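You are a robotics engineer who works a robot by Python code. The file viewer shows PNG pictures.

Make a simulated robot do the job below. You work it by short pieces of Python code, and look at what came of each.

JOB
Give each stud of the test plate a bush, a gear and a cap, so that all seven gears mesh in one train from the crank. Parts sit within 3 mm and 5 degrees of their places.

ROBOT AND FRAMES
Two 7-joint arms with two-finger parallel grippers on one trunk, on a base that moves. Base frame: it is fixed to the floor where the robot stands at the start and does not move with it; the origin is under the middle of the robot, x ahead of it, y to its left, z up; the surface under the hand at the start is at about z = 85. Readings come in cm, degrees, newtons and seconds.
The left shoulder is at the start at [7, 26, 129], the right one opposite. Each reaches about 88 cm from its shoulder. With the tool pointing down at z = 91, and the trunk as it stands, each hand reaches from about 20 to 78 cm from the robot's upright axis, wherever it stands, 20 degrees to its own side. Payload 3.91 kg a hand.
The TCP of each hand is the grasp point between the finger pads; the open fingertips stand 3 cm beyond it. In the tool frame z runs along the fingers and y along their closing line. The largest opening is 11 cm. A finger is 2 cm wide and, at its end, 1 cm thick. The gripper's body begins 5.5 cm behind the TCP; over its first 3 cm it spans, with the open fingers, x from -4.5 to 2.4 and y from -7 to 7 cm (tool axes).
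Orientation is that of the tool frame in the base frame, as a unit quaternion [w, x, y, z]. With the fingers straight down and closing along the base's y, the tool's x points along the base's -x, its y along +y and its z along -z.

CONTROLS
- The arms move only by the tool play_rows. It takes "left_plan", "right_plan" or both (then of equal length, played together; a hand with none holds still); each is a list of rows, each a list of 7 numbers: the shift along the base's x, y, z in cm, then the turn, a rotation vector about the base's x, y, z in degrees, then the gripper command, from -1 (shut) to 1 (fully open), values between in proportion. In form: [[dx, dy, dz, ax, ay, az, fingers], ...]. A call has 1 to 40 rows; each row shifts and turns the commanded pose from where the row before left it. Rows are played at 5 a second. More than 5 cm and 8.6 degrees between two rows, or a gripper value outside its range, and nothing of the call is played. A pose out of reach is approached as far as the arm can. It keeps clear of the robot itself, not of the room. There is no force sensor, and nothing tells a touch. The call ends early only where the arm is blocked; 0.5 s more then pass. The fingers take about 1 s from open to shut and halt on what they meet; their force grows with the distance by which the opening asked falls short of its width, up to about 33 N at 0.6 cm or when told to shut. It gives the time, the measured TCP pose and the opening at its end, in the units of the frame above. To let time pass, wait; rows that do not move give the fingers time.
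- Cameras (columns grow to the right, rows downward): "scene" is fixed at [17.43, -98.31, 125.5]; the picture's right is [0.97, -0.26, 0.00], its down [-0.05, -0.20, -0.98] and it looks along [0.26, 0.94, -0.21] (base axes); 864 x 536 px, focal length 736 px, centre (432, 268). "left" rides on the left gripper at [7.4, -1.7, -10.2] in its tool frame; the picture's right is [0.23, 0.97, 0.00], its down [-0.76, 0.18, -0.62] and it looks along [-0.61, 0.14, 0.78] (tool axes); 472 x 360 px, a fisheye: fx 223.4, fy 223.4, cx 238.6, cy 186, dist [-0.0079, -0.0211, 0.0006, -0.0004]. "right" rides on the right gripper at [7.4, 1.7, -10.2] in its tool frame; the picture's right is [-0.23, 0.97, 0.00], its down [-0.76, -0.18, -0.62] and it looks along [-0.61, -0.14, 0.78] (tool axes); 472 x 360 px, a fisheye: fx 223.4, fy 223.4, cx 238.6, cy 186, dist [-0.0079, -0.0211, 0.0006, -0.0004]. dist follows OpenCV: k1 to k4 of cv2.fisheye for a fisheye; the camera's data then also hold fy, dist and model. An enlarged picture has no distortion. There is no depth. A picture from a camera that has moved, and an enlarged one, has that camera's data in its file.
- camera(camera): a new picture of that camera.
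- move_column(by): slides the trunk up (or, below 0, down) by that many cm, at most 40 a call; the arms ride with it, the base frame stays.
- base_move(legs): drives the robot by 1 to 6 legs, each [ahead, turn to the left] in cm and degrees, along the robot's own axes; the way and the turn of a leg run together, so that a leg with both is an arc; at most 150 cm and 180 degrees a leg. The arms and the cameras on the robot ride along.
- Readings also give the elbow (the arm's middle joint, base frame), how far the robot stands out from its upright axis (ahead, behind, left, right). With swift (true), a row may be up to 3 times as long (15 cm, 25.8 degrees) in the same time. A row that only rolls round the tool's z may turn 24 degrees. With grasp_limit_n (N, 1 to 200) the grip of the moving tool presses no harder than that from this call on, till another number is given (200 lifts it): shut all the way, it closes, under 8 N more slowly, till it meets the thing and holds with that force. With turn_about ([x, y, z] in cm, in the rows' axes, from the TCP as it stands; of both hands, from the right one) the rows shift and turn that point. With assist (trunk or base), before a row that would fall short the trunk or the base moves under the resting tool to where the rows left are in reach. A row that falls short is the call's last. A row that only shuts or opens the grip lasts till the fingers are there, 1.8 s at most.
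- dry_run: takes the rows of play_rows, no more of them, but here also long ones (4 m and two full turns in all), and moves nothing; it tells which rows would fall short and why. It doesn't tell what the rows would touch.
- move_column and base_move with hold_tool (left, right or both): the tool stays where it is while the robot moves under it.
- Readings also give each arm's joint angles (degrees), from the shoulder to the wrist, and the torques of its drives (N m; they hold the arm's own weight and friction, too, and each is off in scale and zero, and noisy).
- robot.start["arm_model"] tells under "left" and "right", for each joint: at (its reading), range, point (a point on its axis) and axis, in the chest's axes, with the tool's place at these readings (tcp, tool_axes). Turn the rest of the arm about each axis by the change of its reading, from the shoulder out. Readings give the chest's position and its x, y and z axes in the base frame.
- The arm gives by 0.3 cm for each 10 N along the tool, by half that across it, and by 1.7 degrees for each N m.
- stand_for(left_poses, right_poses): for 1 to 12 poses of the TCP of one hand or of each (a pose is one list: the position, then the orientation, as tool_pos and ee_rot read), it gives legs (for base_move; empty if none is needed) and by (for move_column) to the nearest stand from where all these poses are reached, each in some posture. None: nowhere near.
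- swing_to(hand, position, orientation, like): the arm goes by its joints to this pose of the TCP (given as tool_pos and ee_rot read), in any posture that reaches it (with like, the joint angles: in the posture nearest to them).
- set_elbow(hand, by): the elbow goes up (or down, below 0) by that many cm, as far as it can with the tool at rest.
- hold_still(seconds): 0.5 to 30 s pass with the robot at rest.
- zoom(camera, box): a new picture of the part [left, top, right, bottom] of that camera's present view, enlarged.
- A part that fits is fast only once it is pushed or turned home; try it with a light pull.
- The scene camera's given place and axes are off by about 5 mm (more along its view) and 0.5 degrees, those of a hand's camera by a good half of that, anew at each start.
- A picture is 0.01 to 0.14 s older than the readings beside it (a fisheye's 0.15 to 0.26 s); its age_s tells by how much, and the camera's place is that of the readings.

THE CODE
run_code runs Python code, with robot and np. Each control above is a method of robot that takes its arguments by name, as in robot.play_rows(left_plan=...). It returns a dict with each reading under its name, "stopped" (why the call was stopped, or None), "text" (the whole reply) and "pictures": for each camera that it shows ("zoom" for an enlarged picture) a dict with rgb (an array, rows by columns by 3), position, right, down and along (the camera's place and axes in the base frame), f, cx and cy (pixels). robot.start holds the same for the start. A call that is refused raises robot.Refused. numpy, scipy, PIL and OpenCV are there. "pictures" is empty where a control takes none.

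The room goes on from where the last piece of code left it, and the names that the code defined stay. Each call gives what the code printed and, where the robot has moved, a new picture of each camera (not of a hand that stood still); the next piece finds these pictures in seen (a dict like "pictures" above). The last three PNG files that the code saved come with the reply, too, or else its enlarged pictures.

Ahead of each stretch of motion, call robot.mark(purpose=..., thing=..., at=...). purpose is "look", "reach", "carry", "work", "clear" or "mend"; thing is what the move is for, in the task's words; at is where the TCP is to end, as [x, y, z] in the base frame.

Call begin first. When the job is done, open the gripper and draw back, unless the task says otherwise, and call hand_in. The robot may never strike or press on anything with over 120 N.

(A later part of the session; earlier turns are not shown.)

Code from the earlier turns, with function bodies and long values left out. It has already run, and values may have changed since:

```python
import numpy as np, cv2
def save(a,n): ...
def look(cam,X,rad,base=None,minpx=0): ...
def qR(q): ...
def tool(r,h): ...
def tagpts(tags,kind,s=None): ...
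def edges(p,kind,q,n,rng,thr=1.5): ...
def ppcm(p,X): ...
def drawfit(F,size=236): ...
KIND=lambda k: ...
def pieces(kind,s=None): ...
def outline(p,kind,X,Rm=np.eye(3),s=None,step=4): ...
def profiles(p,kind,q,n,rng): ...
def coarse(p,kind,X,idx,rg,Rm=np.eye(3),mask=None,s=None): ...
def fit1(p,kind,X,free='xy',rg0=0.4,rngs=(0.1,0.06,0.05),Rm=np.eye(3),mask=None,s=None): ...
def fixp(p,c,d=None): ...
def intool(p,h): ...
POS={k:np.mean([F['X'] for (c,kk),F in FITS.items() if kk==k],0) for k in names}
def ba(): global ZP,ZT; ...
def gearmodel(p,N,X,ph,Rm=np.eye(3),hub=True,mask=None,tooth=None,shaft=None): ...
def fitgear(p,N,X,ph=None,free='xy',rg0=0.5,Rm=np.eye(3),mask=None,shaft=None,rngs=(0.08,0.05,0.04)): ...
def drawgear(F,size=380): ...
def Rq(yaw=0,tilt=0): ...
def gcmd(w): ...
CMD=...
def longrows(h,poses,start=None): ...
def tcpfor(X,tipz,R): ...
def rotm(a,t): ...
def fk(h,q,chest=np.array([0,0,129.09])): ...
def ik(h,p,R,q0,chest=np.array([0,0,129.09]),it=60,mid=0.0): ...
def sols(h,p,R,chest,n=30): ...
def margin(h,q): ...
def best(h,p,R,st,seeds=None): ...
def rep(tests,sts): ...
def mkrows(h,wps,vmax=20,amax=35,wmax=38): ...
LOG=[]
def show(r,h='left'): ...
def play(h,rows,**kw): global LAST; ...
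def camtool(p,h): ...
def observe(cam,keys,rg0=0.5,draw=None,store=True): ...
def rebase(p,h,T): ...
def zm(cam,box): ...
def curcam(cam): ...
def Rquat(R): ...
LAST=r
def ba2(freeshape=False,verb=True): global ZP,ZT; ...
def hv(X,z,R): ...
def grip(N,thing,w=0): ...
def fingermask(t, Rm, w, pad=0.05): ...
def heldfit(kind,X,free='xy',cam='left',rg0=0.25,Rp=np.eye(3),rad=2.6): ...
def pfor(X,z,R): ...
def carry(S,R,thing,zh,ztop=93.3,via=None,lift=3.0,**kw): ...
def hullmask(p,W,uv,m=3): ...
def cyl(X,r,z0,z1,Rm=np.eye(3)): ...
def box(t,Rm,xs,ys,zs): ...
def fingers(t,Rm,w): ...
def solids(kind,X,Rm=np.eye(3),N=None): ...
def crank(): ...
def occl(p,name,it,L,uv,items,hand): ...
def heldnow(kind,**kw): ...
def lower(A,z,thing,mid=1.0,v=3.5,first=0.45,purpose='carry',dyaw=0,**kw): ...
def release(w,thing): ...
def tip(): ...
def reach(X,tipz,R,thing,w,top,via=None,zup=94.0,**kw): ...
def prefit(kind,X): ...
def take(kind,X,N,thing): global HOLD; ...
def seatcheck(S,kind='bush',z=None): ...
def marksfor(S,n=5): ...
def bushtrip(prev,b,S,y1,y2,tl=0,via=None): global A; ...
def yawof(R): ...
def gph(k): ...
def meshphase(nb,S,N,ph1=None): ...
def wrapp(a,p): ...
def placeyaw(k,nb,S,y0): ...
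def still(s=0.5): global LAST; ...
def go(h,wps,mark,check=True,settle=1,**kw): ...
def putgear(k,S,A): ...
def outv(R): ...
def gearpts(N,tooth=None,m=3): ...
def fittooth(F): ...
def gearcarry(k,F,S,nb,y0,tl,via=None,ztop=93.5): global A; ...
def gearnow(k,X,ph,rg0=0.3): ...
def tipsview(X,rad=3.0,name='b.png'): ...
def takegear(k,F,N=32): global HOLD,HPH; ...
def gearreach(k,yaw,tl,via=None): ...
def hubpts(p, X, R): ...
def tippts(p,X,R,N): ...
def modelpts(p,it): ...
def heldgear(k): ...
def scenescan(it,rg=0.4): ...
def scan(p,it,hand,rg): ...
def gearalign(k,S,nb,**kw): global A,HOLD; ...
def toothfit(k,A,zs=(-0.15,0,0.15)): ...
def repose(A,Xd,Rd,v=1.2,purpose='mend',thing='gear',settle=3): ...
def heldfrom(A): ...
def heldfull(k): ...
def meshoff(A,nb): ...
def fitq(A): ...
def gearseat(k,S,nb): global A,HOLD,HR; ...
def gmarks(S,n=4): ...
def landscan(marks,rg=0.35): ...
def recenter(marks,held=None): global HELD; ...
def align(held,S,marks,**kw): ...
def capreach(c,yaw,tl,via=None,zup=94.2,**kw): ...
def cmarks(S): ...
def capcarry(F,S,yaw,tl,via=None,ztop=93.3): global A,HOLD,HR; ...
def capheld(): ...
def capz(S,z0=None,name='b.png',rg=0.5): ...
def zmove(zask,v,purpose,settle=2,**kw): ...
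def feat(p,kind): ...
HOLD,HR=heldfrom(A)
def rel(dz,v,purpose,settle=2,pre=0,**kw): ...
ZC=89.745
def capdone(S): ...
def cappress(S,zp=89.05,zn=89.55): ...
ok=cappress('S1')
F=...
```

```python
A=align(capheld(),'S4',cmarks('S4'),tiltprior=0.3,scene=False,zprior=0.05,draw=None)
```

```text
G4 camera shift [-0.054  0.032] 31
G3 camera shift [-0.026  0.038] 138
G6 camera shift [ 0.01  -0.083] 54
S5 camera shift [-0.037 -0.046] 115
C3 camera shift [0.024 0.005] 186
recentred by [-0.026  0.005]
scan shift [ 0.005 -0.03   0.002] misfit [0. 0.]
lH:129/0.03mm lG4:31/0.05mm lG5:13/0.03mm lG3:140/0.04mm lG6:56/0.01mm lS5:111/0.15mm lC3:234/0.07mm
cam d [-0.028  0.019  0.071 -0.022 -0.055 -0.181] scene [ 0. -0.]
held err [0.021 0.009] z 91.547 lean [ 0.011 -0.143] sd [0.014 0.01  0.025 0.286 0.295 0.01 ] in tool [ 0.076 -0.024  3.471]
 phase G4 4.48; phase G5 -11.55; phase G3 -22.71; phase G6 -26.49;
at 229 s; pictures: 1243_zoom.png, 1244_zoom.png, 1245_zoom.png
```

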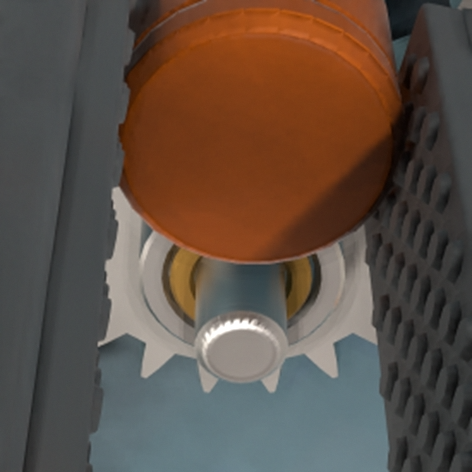

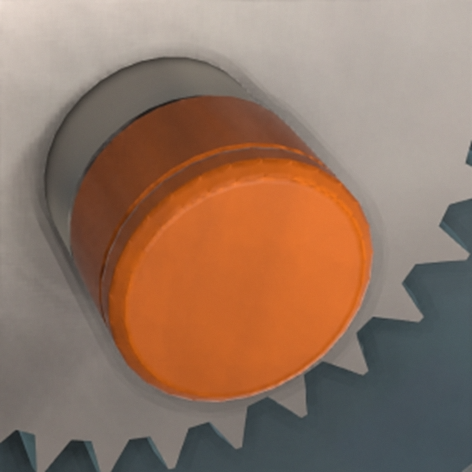

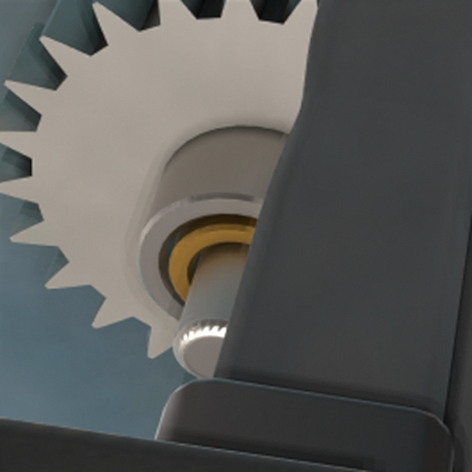

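```python
def capcarry(F,S,yaw,tl,via=None,ztop=93.3):
    global A,HOLD,HR
    F=take('cap',F['X'],33,'cap')
    if not 2.1<LAST['left_gripper_width']<2.5: print('width'); return
    r=carry(S,Rq(yaw,tl),'cap',91.55,ztop=ztop,via=via,settle=2)
    if r is None or r['stopped']: return
    A=align(heldnow('cap'),S,cmarks(S),tiltprior=0.5); HOLD,HR=heldfrom(A)
ok=cappress('S4'); print(ok)
if ok:
    capdone('S4')
    F=capreach('c4',-32,0)
    if F: capcarry(F,'S5',-52,0)
```

```text
t=230.9 stopped=None pos=[33.73 16.28 93.25] d=[-0.04  -0.064  0.692] drot=[ 0.21 -0.1  -0.05] w=2.28 q=[81.0, 19.5, -119.9, 125.3, -67.0, -25.6, 142.7] chest=[-0.01, -0.07, 135.95]
cap base z 89.738 x off -0.011 n 59 | asked 89.067 | torques [12.09, 0.91, 1.67, -0.29, 0.67, -0.05, 0.07]
t=231.5 stopped=None pos=[33.74 16.29 93.25] d=[-0.03  -0.054  0.192] drot=[-0.    0.   -0.05] w=2.28 q=[81.1, 19.5, -119.9, 125.5, -67.1, -25.6, 142.9] chest=[0.01, -0.06, 135.93]
t=232.9 stopped=None pos=[33.81 16.23 93.65] d=[ 0.04  -0.114 -0.058] drot=[ 0.06 -0.15 -0.05] w=2.37 q=[81.6, 19.4, -119.7, 126.0, -67.5, -25.3, 143.7] chest=[-0.01, -0.07, 135.96]
cap base z 90.124 x off -0.008 n 59 | asked 90.217 | torques [17.09, 0.15, 3.52, 1.27, 0.04, 0.21, 0.14]
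rose by 0.386
False
at 233 s; pictures: scene, left, b.png
```

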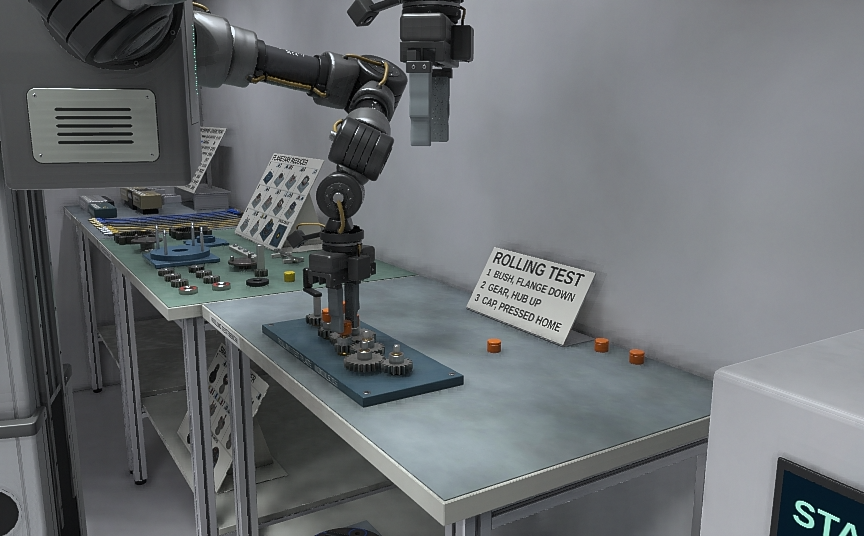

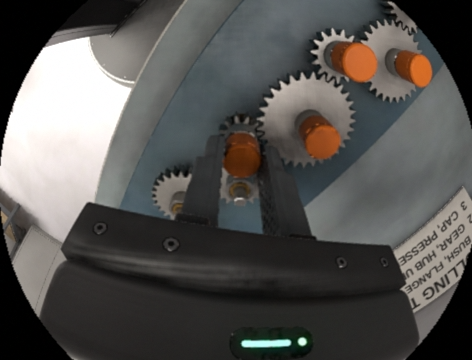

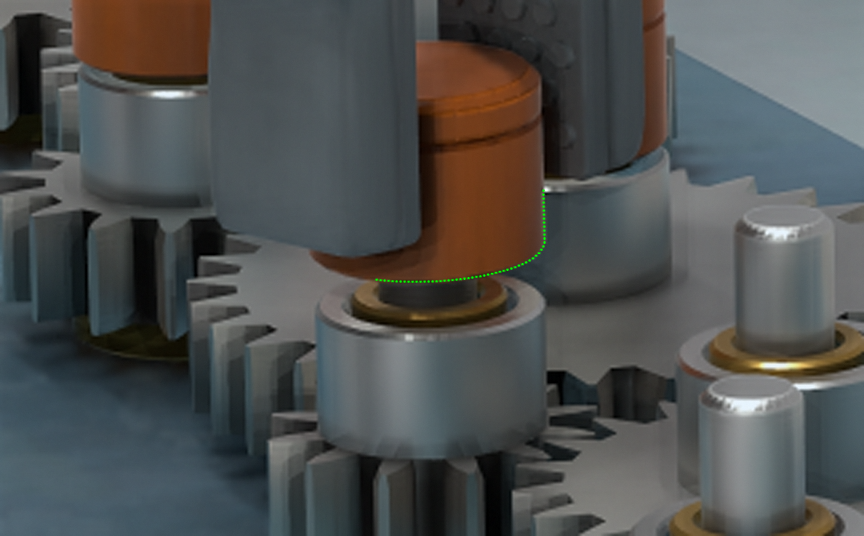

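```python
def reclear(S):
    global A,HOLD,HR
    c=CMD['left']; dz=91.35-(c['p']+c['R']@HOLD)[2]
    r=rel(dz,2.5,'mend',pre=1,settle=2,grasp_limit_n=33)
    A=align(capheld(),S,cmarks(S),tiltprior=1.5); HOLD,HR=heldfrom(A)
    q=look('scene',POS[S]+[0,0,5],2.2); save(q['rgb'],'b.png')
reclear('S4')
```

```text
t=234.2 stopped=None pos=[33.75 16.28 94.92] d=[-0.02  -0.064  0.079] drot=[ 0.06 -0.15 -0.05] w=2.29 q=[83.1, 19.4, -119.0, 127.9, -68.4, -24.1, 145.5] chest=[0.05, -0.05, 135.96]
G4 camera shift [-0.022  0.138] 31
G3 camera shift [-0.035  0.079] 138
G6 camera shift [0.027 0.121] 51
S5 camera shift [-0.058  0.096] 116
C3 camera shift [-0.011  0.048] 186
recentred by [-0.022  0.096]
scan shift [-0.032  0.007 -0.023] misfit [-0.005 -0.008  0.009 -0.005]
lH:132/0.02mm lG4:30/0.05mm lG5:12/0.02mm lG3:137/0.03mm lG6:51/0.02mm lS5:113/0.12mm lC3:237/0.09mm sH:50/0.06mm sS4:47/0.04mm
cam d [ 0.037 -0.025 -0.08   0.005 -0.054 -0.098] scene [ 0.021 -0.007]
held err [-0.047  0.047] z 91.342 lean [-0.757 -1.176] sd [0.007 0.009 0.009 0.466 0.375 0.01 ] in tool [ 0.116 -0.017  3.503]
 phase G4 4.48; phase G5 -11.6; phase G3 -22.7; phase G6 -26.52;
at 234 s; pictures: scene, left, a.png, b.png
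```

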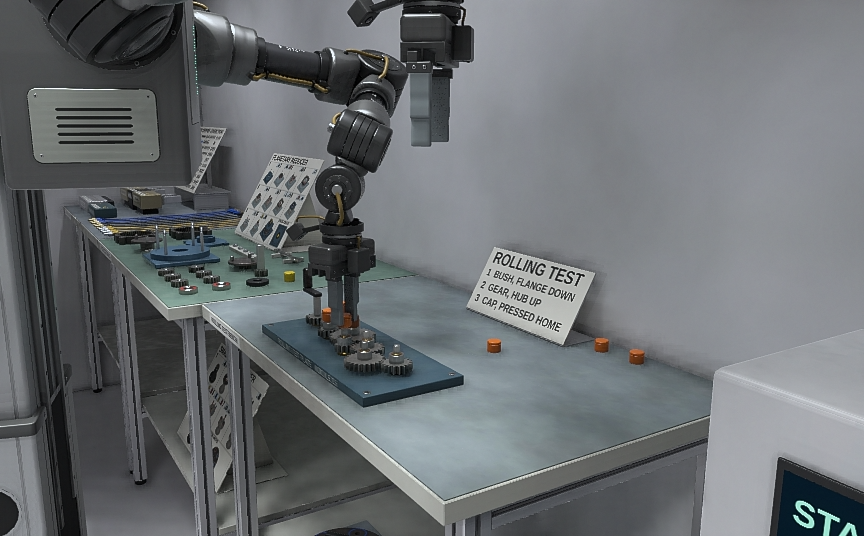

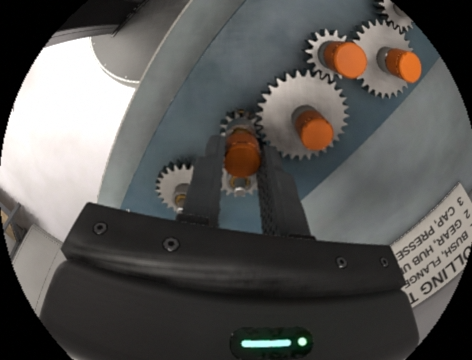

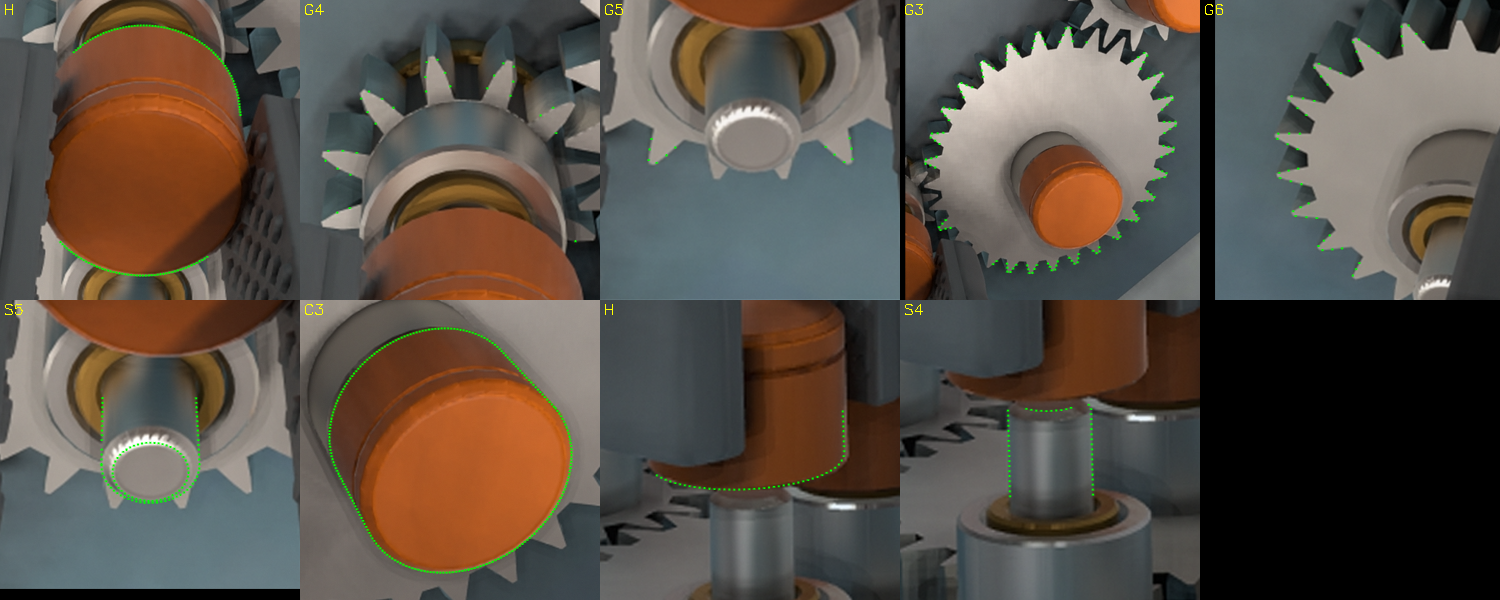

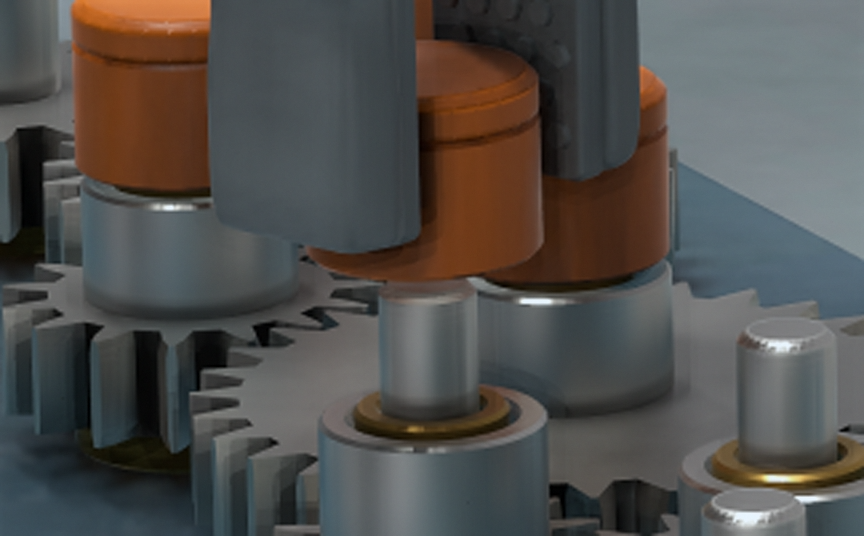

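```python
def cappress(S,zp=88.82,zn=89.45,purpose='work'):
    c=CMD['left']; e=A['err']+np.radians(A['tilt'])*0.3; z0=A['z']; p=c['p']+np.r_[-e,0]
    robot.mark(purpose=purpose,thing='cap',at=[float(a) for a in p+[0,0,zp-z0]])
    rows=mkrows('left',[dict(p=p+[0,0,-0.25],v=1.5),dict(p=p+[0,0,90.1-z0],v=2.5),dict(p=p+[0,0,zp-z0],v=1.3)])
    g=rows[-1][6]; rows+=[[0,0,0,0,0,0,g]]*3
    r=play('left',rows)
    z1=capz(S,z0=ZC+0.05,rg=0.6)
    if r['stopped'] or abs(z1-ZC)>0.05: print('NOT HOME'); return False
    r=rel(zn-zp,2,'work',settle=0)
    r=rel(0.7,1.3,'work',pre=2,settle=1,grasp_limit_n=3); z2=capz(S,z0=ZC+0.1,rg=0.5); print('rose by',round(z2-z1,3))
    return abs(z2-z1)<0.03
ok=cappress('S4'); print(ok)
```

```text
t=236.7 stopped=None pos=[33.84 16.32 92.91] d=[0.019 0.016 0.592] drot=[ 0.32 -0.4  -0.05] w=2.29 q=[80.4, 19.4, -119.5, 124.8, -67.5, -25.9, 142.6] chest=[-0.01, -0.0, 135.99]
cap base z 89.745 x off -0.008 n 32 | asked 88.815 | torques [11.57, -0.69, 0.92, 0.47, 1.11, -0.05, 0.13]
t=237.4 stopped=None pos=[33.85 16.32 92.9 ] d=[ 0.029  0.016 -0.048] drot=[ 0.06 -0.15 -0.05] w=2.29 q=[80.5, 19.5, -119.5, 125.0, -67.5, -25.8, 142.7] chest=[-0.07, -0.04, 135.94]
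t=238.9 stopped=None pos=[33.81 16.3  93.61] d=[-0.011 -0.004 -0.038] drot=[ 0.1  -0.05 -0.05] w=2.33 q=[81.2, 19.6, -119.1, 125.9, -68.0, -25.3, 143.5] chest=[-0.09, -0.06, 135.99]
cap base z 90.234 x off 0.014 n 49 | asked 90.145 | torques [17.27, 0.57, 3.08, 0.94, 0.04, 0.1, 0.04]
rose by 0.489
False
at 239 s; pictures: scene, left, b.png
```

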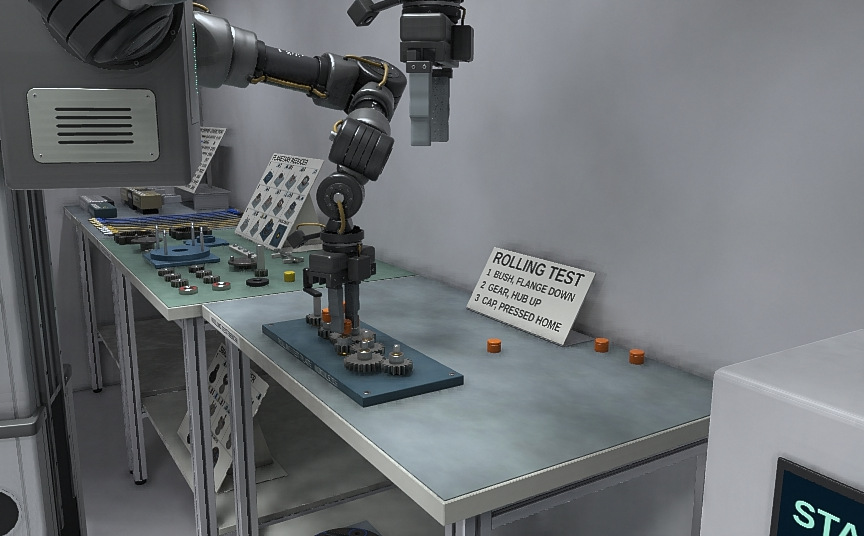

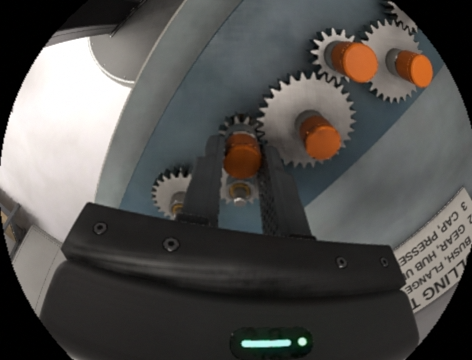

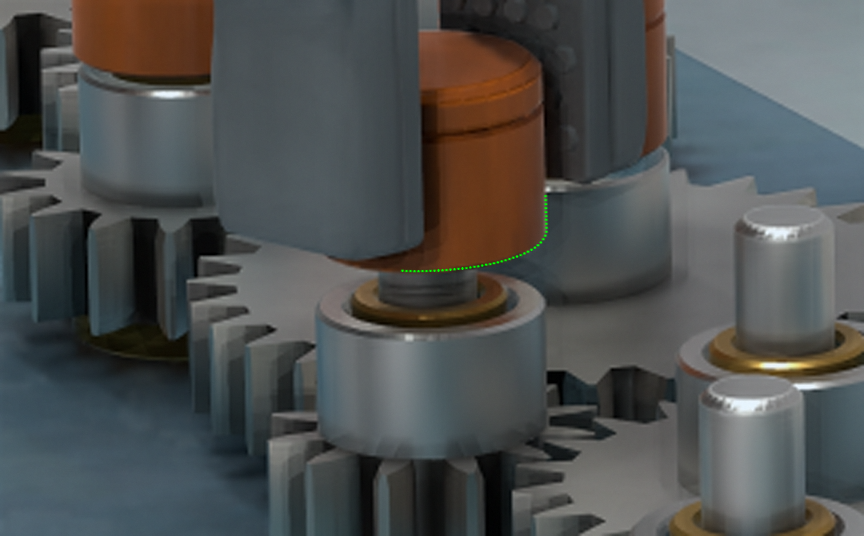

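```python
q=look('scene',POS['S4']+[0,0,4.5],4.0); save(q['rgb'],'a.png')
q2=robot.camera(camera='left')['pictures']['left']; save(cv2.resize(q2['rgb'],None,fx=2,fy=2,interpolation=cv2.INTER_CUBIC),'b.png')
q3=look('scene',POS['S3']+[0,0,4.5],4.0); save(q3['rgb'],'c.png')
print(LAST['text'])
for l in LOG[-8:]:
    print(np.round(l[1]['p'],3), l[2]['left_tool_pos'] if 'left_tool_pos' in l[2] else list(l[2].keys()), l[2]['left_gripper_width'], l[2]['left_joint torques'])
```

```text
time_s: 238.9
left_tool_pos: [33.81, 16.3, 93.61]
left_ee_rot: [0.0, 0.423, 0.906, 0.001]
left_gripper_width: 2.33
left_joint angles: [81.2, 19.6, -119.1, 125.9, -68.0, -25.3, 143.5]
left_joint torques: [17.27, 0.57, 3.08, 0.94, 0.04, 0.1, 0.04]
left_elbow: [43.1, 36.15, 128.76]
right_tool_pos: [39.12, -18.11, 124.9]
right_ee_rot: [0.0, 0.216, 0.976, 0.001]
right_gripper_width: 11.0
right_joint angles: [129.1, 28.5, -107.1, 132.6, -68.3, 26.7, -141.0]
right_joint torques: [16.05, -1.48, 4.65, -3.39, 0.07, 0.01, 0.14]
right_elbow: [34.44, -41.37, 157.05]
left joints allow a turn about the tool's z of: [310.0, -30.0]
trunk travel left (down, up): [-87.0, 7.0]
robot x, y, heading: [0.04, -0.09, -0.3]
stands out: [50.5, 28.4, 43.6, 48.6]
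chest position: [-0.09, -0.06, 135.99]
chest axes: [[1.0, 0.0001, 0.0], [-0.0001, 1.0, 0.0002], [0.0, -0.0002, 1.0]]
[33.791 16.353 95.055] [33.79, 16.44, 94.94] 2.28 [16.94, 0.59, 3.25, 1.56, 0.1, 0.01, 0.02]
[33.77  16.344 92.558] [33.73, 16.28, 93.25] 2.28 [12.09, 0.91, 1.67, -0.29, 0.67, -0.05, 0.07]
[33.77  16.344 93.058] [33.74, 16.29, 93.25] 2.28 [15.45, 0.19, 2.42, 1.16, 0.17, -0.14, 0.05]
[33.77  16.344 93.708] [33.81, 16.23, 93.65] 2.37 [17.09, 0.15, 3.52, 1.27, 0.04, 0.21, 0.14]
[33.77  16.344 94.841] [33.75, 16.28, 94.92] 2.29 [16.63, -0.63, 2.91, 1.26, 0.17, 0.12, 0.01]
[33.821 16.304 92.318] [33.84, 16.32, 92.91] 2.29 [11.57, -0.69, 0.92, 0.47, 1.11, -0.05, 0.13]
[33.821 16.304 92.948] [33.85, 16.32, 92.9] 2.29 [15.43, 1.46, 3.03, 1.05, 0.31, -0.02, -0.08]
[33.821 16.304 93.648] [33.81, 16.3, 93.61] 2.33 [17.27, 0.57, 3.08, 0.94, 0.04, 0.1, 0.04]
at 239 s; pictures: a.png, b.png, c.png
```

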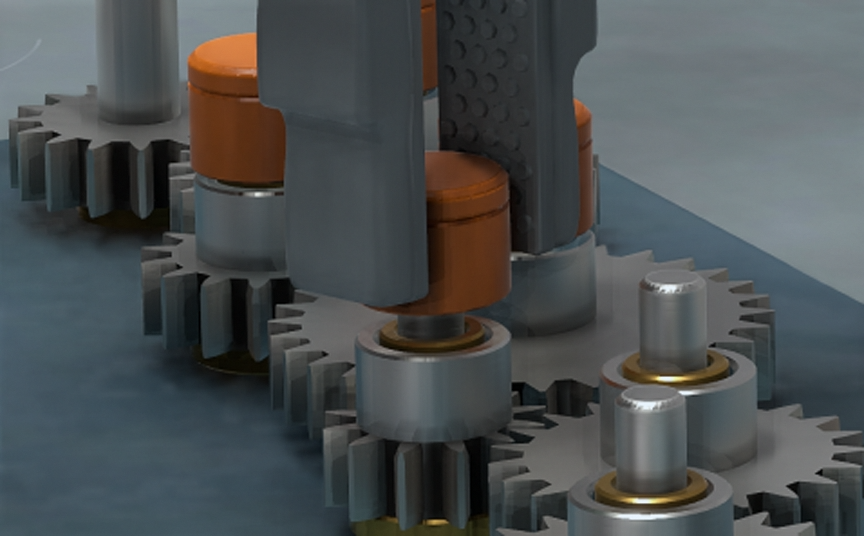

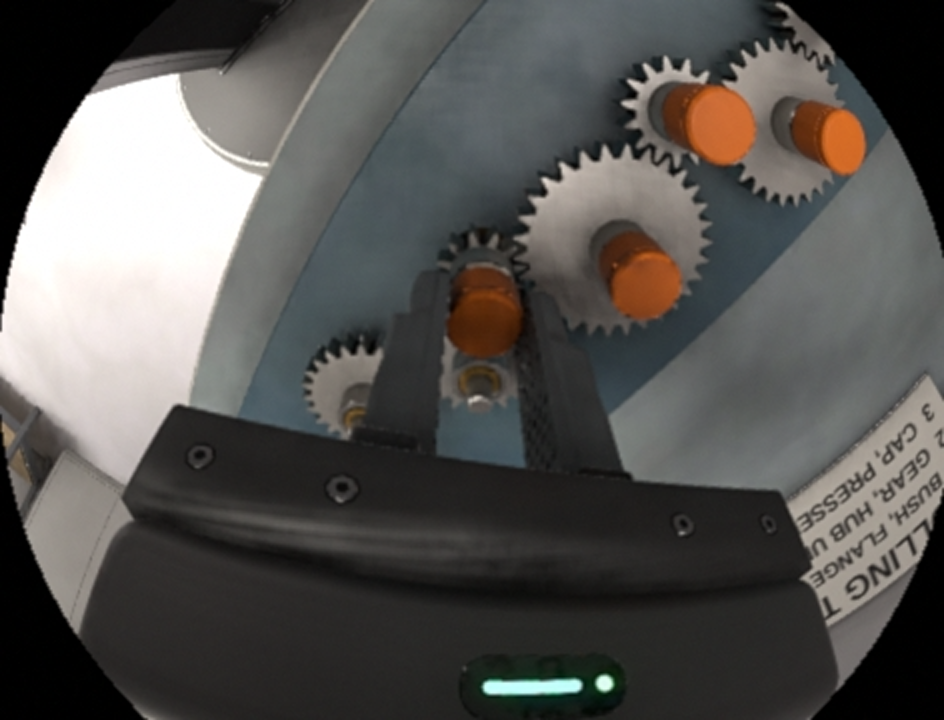

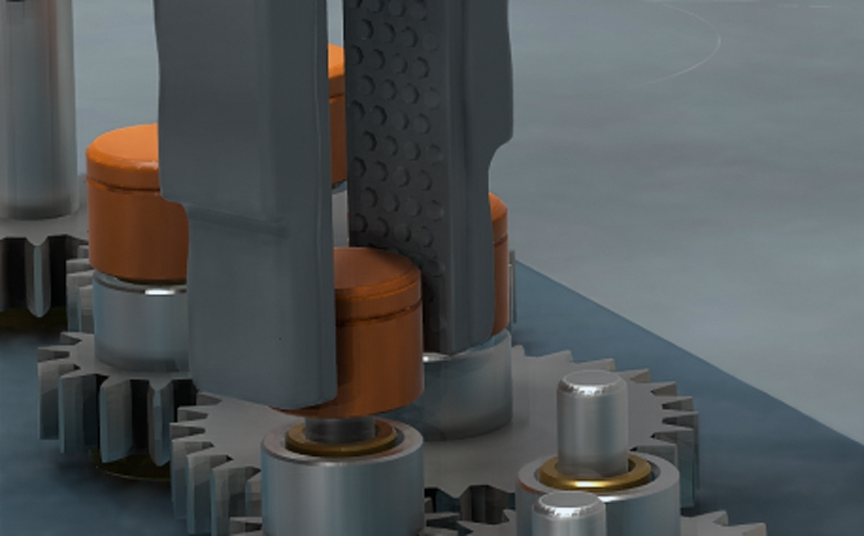

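```python
HOLD=HOLD.copy(); HOLD[2]=3.38
c=CMD['left']; dz=91.6-(c['p']+c['R']@HOLD)[2]
r=rel(dz,2.5,'mend',pre=2,settle=2,grasp_limit_n=200)
A=align(capheld(),'S4',cmarks('S4'),tiltprior=1.5); HOLD,HR=heldfrom(A)
print(A['err'],A['tilt'],A['z'],HOLD)
q=look('scene',POS['S4']+[0,0,5],2.2); save(q['rgb'],'b.png')
```

```text
t=240.6 stopped=None pos=[33.88 16.24 95.07] d=[ 0.059 -0.064  0.09 ] drot=[ 0.1  -0.05 -0.05] w=2.26 q=[82.9, 19.5, -118.4, 127.9, -69.0, -24.0, 145.6] chest=[-0.07, -0.05, 135.98]
G4 camera shift [-0.16   0.101] 33
G3 camera shift [-0.174  0.037] 142
G6 camera shift [-0.116  0.113] 52
S5 camera shift [-0.176  0.06 ] 113
C3 camera shift [-0.153  0.011] 186
recentred by [-0.16  0.06]
scan shift [-0.039 -0.016 -0.009] misfit [-0.021 -0.033  0.036 -0.019]
lH:129/0.03mm lG4:31/0.04mm lG5:13/0.02mm lG3:142/0.02mm lG6:51/0.02mm lS5:111/0.13mm lC3:237/0.12mm sH:42/0.07mm sS4:82/0.06mm
cam d [ 0.043 -0.02  -0.142 -0.053 -0.059 -0.063] scene [ 0.02  -0.006]
held err [-0.052 -0.022] z 91.563 lean [-1.075 -1.564] sd [0.008 0.01  0.009 0.506 0.428 0.01 ] in tool [ 0.124 -0.012  3.376]
 phase G4 4.5; phase G5 -11.47; phase G3 -22.65; phase G6 -26.47;
[-0.052 -0.022] [-1.075 -1.564] 91.5626725056785 [ 0.124 -0.012  3.376]
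at 241 s; pictures: scene, left, a.png, b.png
```

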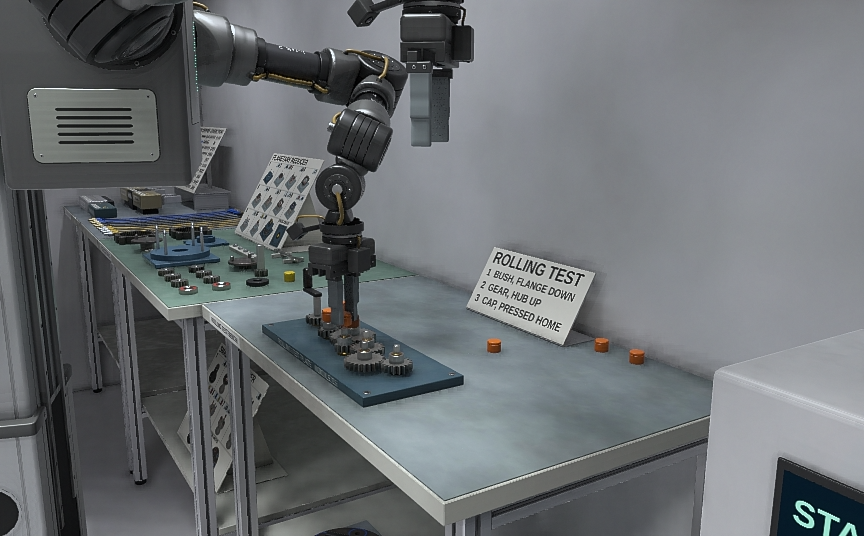

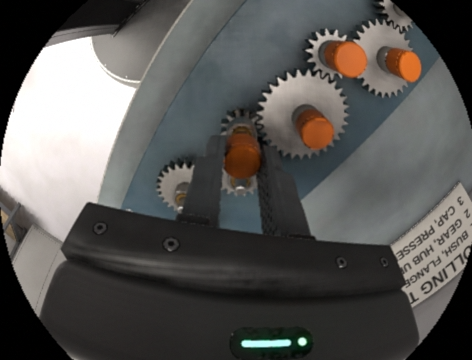

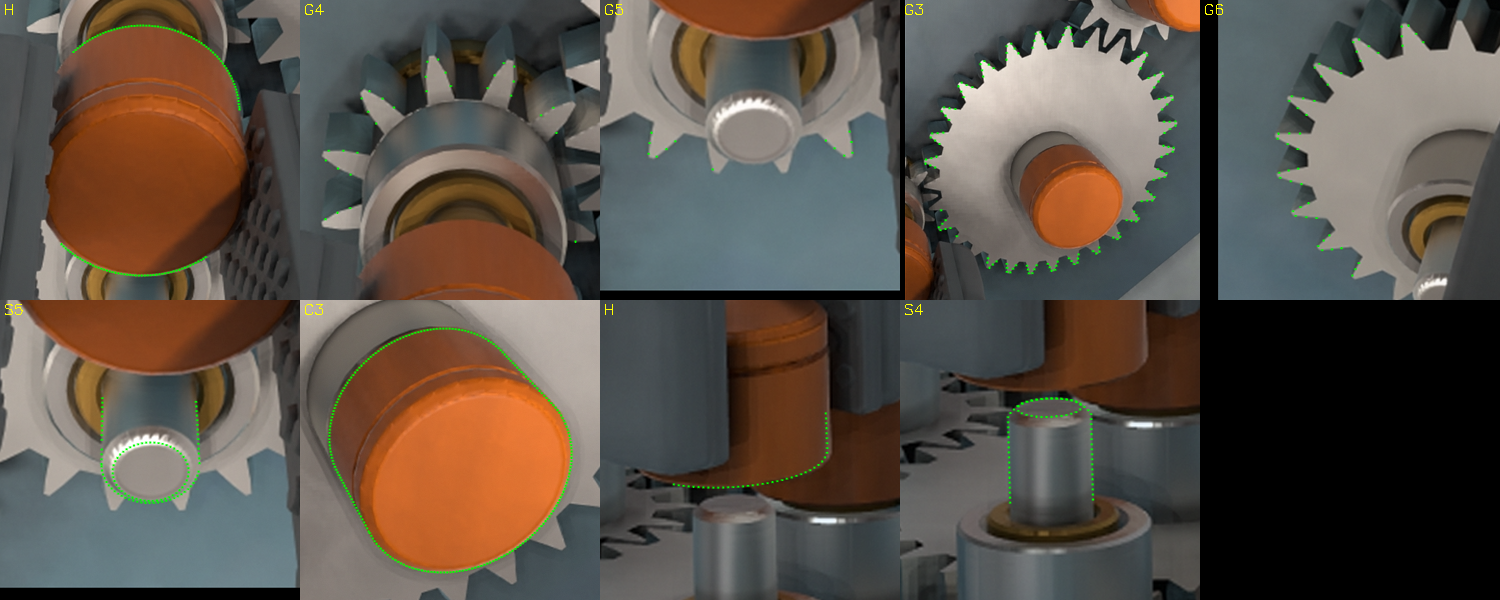

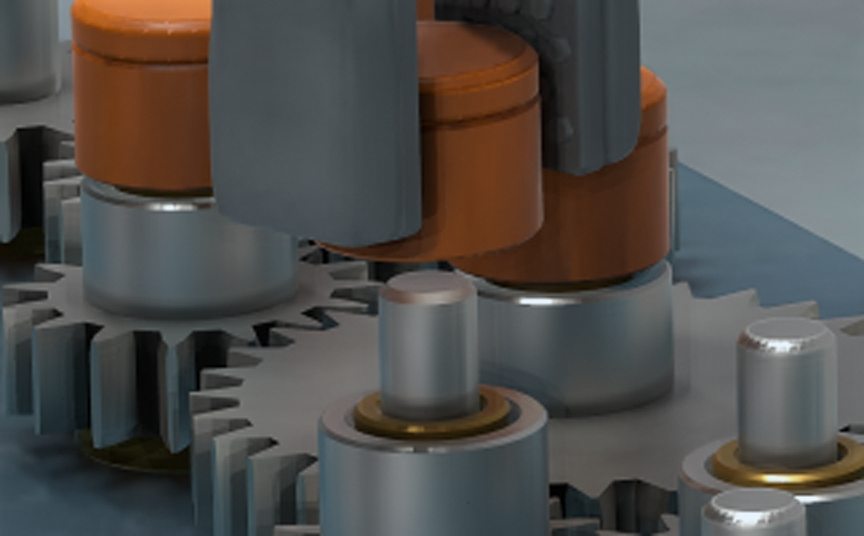

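```python
def cappush(S,zp=88.8,purpose='work',dwell=4):
    c=CMD['left']; e=A['err']+np.radians(A['tilt'])*0.3; z0=A['z']; p=c['p']+np.r_[-e,0]
    robot.mark(purpose=purpose,thing='cap',at=[float(a) for a in p+[0,0,zp-z0]])
    rows=mkrows('left',[dict(p=p+[0,0,-0.25],v=1.5),dict(p=p+[0,0,90.1-z0],v=2.5),dict(p=p+[0,0,zp-z0],v=1.0)])
    g=rows[-1][6]; rows+=[[0,0,0,0,0,0,g]]*dwell
    r=play('left',rows)
    z1=capz(S,z0=ZC+0.05,rg=0.6)
    print('deflection',round(r['left_tool_pos'][2]-CMD['left']['p'][2],2))
    return z1
z1=cappush('S4',zp=88.72)
```

```text
t=243.7 stopped=None pos=[33.87 16.26 93.07] d=[-0.009 -0.074  0.933] drot=[ 0.16 -0.2  -0.05] w=2.25 q=[80.6, 19.5, -119.8, 124.8, -67.0, -25.8, 142.2] chest=[-0.11, -0.07, 135.82]
cap base z 89.744 x off -0.009 n 41 | asked 88.762 | torques [10.79, 0.09, 0.99, -0.55, 0.64, -0.09, 0.13]
deflection 0.93
at 244 s; pictures: scene, left, b.png
```

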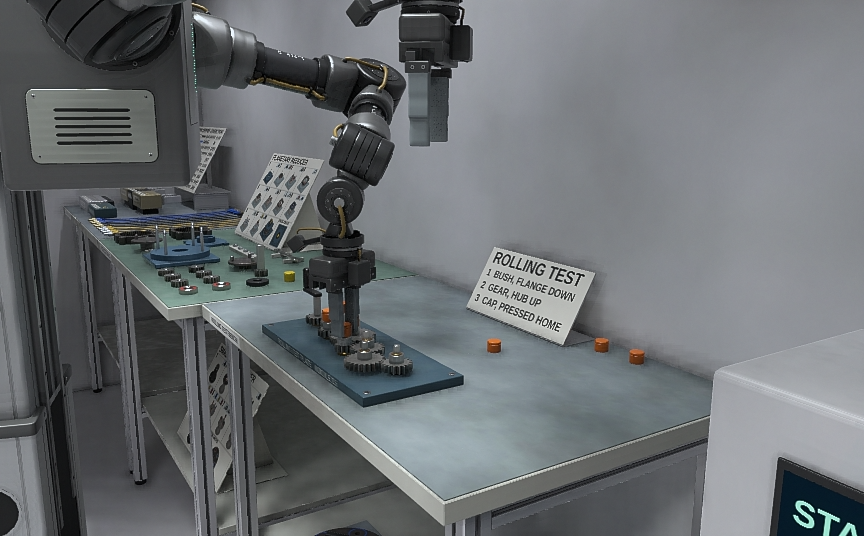

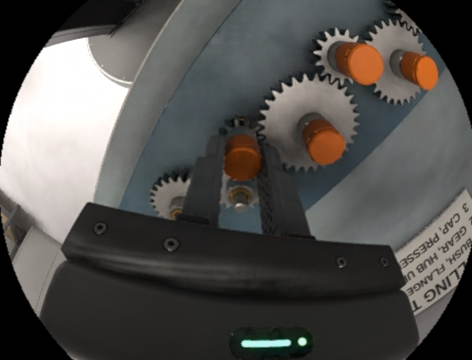

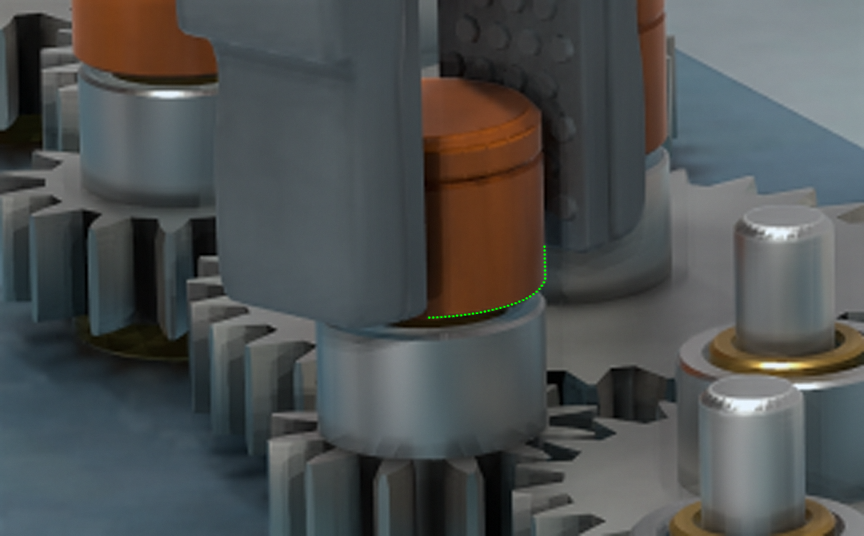

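```python
def cappull(S,z1,up=0.65):
    d=LAST['left_tool_pos'][2]-CMD['left']['p'][2]
    r=rel(max(d-0.2,0.02),2,'work',settle=0)
    r=rel(up,1.3,'work',pre=2,settle=1,grasp_limit_n=3); z2=capz(S,z0=ZC+0.1,rg=0.5); print('rose by',round(z2-z1,3))
    return abs(z2-z1)<0.03
ok=cappull('S4',z1); print(ok)
```

```text
t=244.5 stopped=None pos=[33.88 16.26 93.07] d=[ 0.001 -0.074  0.2  ] drot=[ 0.1  -0.05 -0.05] w=2.25 q=[80.7, 19.5, -119.8, 125.0, -67.1, -25.8, 142.5] chest=[-0.05, 0.02, 135.94]
t=246.1 stopped=None pos=[33.89 16.32 93.55] d=[ 0.011 -0.014  0.03 ] drot=[-0.    0.   -0.05] w=2.33 q=[81.4, 19.5, -119.4, 125.7, -67.5, -25.1, 143.2] chest=[-0.0, 0.03, 135.97]
cap base z 90.109 x off 0.037 n 54 | asked 90.144 | torques [17.18, 0.14, 3.46, 0.93, 0.09, 0.0, 0.0]
rose by 0.365
False
at 246 s; pictures: scene, left, b.png
```

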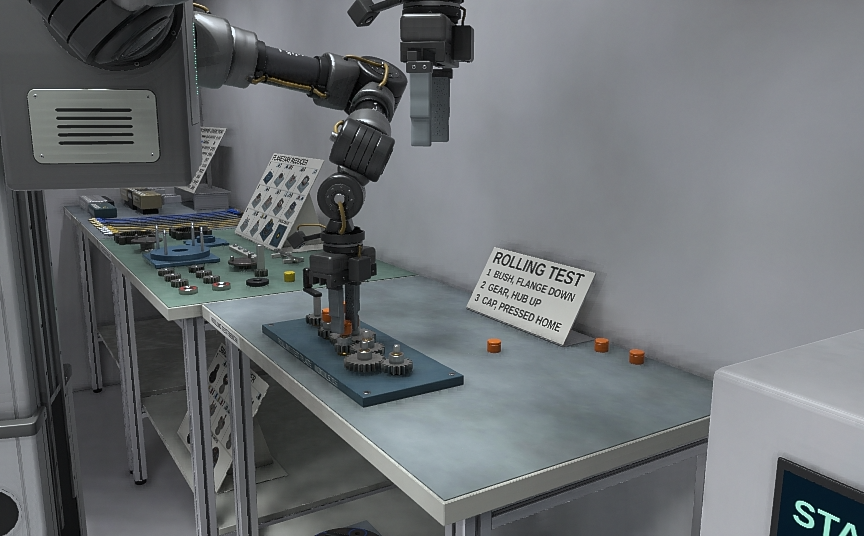

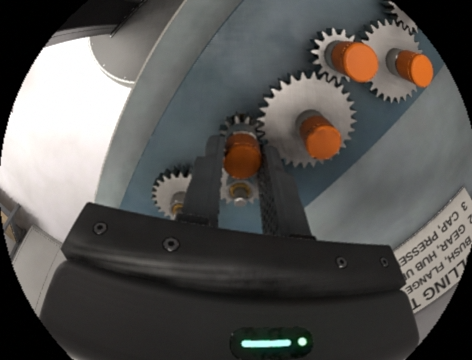

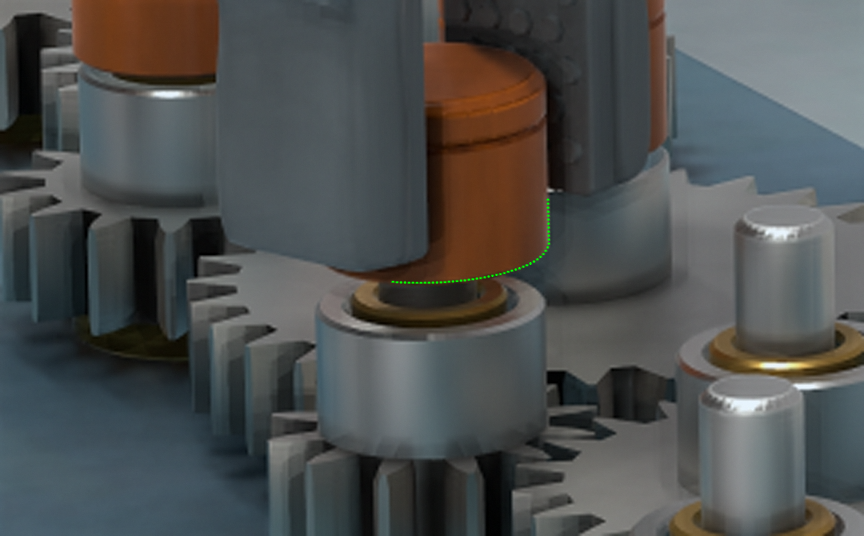

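```python
c=CMD['left']; dz=91.45-(c['p']+c['R']@HOLD)[2]
r=rel(dz,2.5,'mend',pre=1,settle=2,grasp_limit_n=200)
A=align(capheld(),'S4',cmarks('S4'),tiltprior=1.0); HOLD,HR=heldfrom(A)
print(A['err'],A['tilt'],A['z'],HOLD)
if np.linalg.norm(A['err'])<0.2 and 91.2<A['z']<91.8:
    z1=cappush('S4',zp=88.9,dwell=3)
```

```text
t=247.3 stopped=None pos=[33.97 16.27 94.77] d=[ 0.091 -0.064 -0.056] drot=[-0.    0.   -0.05] w=2.27 q=[83.0, 19.6, -118.7, 127.5, -68.4, -23.7, 145.0] chest=[-0.01, 0.03, 135.96]
G4 camera shift [-0.087  0.093] 32
G3 camera shift [-0.089  0.067] 139
G6 camera shift [-0.039  0.035] 56
S5 camera shift [-0.117  0.05 ] 115
C3 camera shift [-0.059  0.032] 186
recentred by [-0.087  0.05 ]
scan shift [-0.031 -0.011 -0.006] misfit [-0.007 -0.011  0.012 -0.007]
lH:129/0.02mm lG4:30/0.05mm lG5:12/0.02mm lG3:139/0.03mm lG6:56/0.01mm lS5:110/0.13mm lC3:235/0.12mm sH:34/0.04mm sS4:52/0.06mm
cam d [-0.005  0.    -0.02   0.    -0.083 -0.114] scene [ 0.021 -0.009]
held err [0.043 0.023] z 91.374 lean [-0.554 -0.892] sd [0.007 0.009 0.009 0.433 0.427 0.01 ] in tool [ 0.139 -0.024  3.384]
 phase G4 4.47; phase G5 -11.64; phase G3 -22.69; phase G6 -26.48;
[0.043 0.023] [-0.554 -0.892] 91.37418172339639 [ 0.139 -0.024  3.384]
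t=250.0 stopped=None pos=[33.85 16.34 93.04] d=[0.011 0.025 0.688] drot=[ 0.16 -0.2  -0.31] w=2.27 q=[80.5, 19.7, -119.2, 124.9, -67.6, -25.5, 142.2] chest=[-0.2, -0.05, 135.88]
cap base z 89.743 x off -0.012 n 42 | asked 88.968 | torques [12.01, 0.47, 1.07, -0.77, 0.79, -0.12, 0.12]
deflection 0.69
at 250 s; pictures: scene, left, a.png, b.png
```

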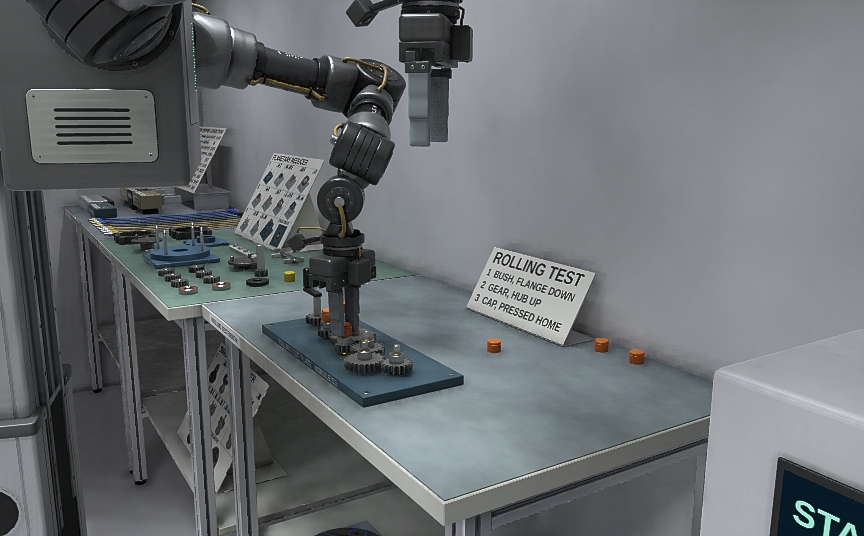

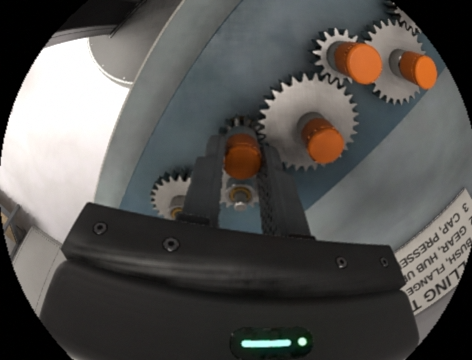

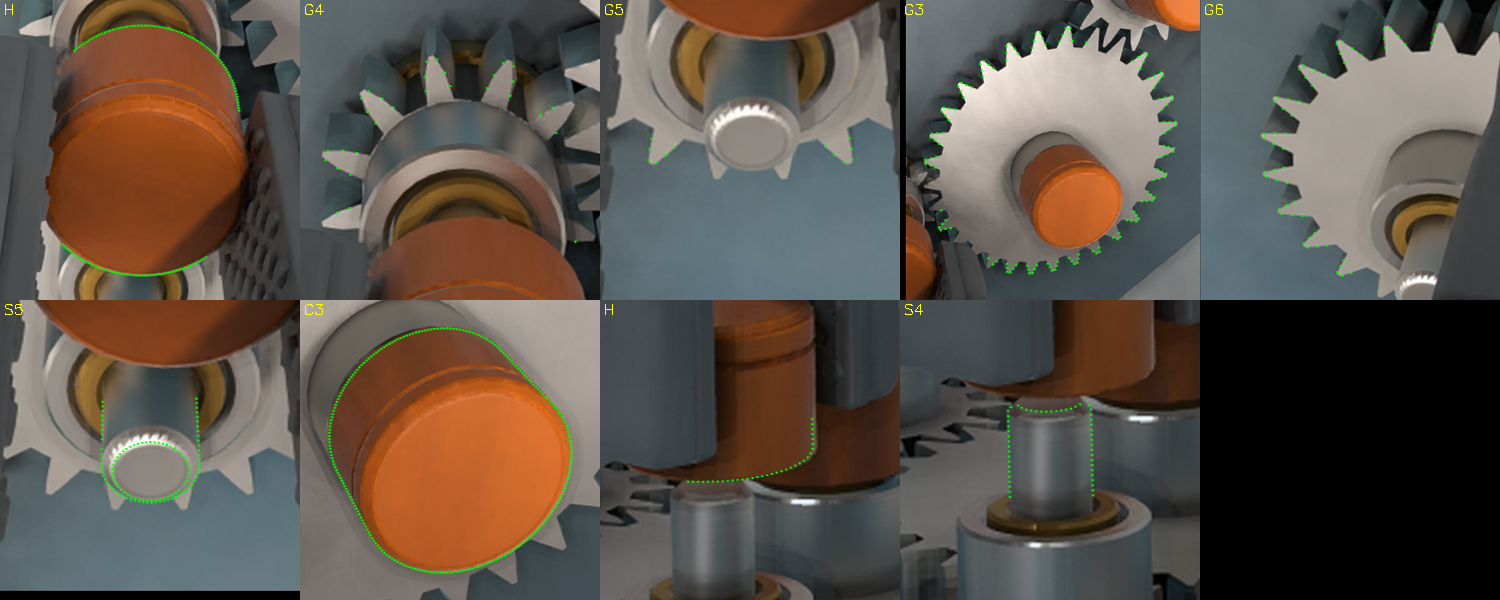

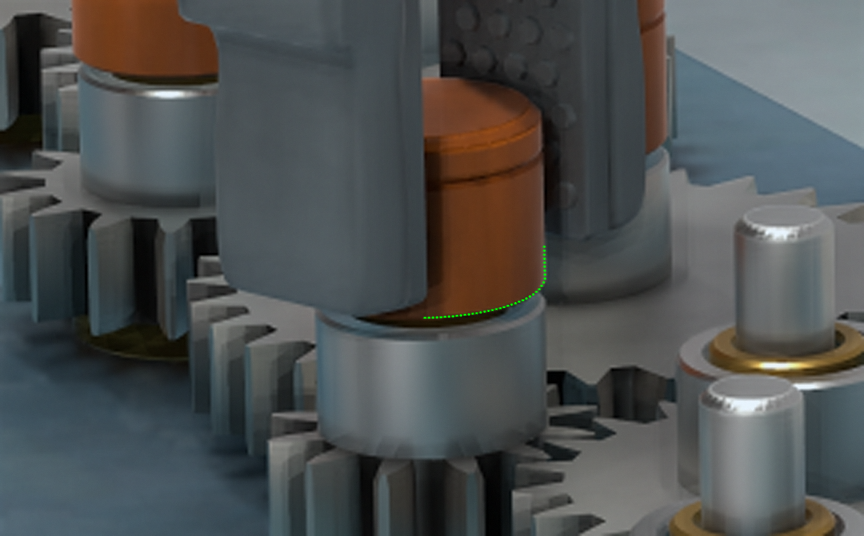

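```python
def cappull(S,z1,up=0.6,N=1.0,pre=3):
    d=LAST['left_tool_pos'][2]-CMD['left']['p'][2]
    r=rel(max(d-0.2,0.02),2,'work',settle=0)
    r=rel(up,1.0,'work',pre=pre,settle=1,grasp_limit_n=N); z2=capz(S,z0=ZC+0.1,rg=0.5); print('rose by',round(z2-z1,3))
    return abs(z2-z1)<0.03
ok=cappull('S4',z1); print(ok)
q=look('left',POS['S4']+[0,0,4.5],2.2); save(q['rgb'],'c.png')
```

```text
t=250.6 stopped=None pos=[33.85 16.34 93.04] d=[0.011 0.025 0.2  ] drot=[ 0.15  0.06 -0.05] w=2.27 q=[80.5, 19.7, -119.2, 125.0, -67.6, -25.5, 142.4] chest=[0.04, -0.0, 135.91]
t=252.5 stopped=None pos=[33.82 16.34 93.5 ] d=[-0.019  0.025  0.06 ] drot=[ 0.1  -0.05 -0.16] w=2.35 q=[80.9, 19.6, -119.0, 125.7, -68.0, -25.4, 143.2] chest=[0.08, 0.01, 135.98]
cap base z 90.178 x off -0.064 n 42 | asked 90.056 | torques [16.72, 0.11, 3.57, 0.87, 0.1, 0.15, 0.04]
rose by 0.435
False
at 253 s; pictures: scene, left, b.png, c.png
```

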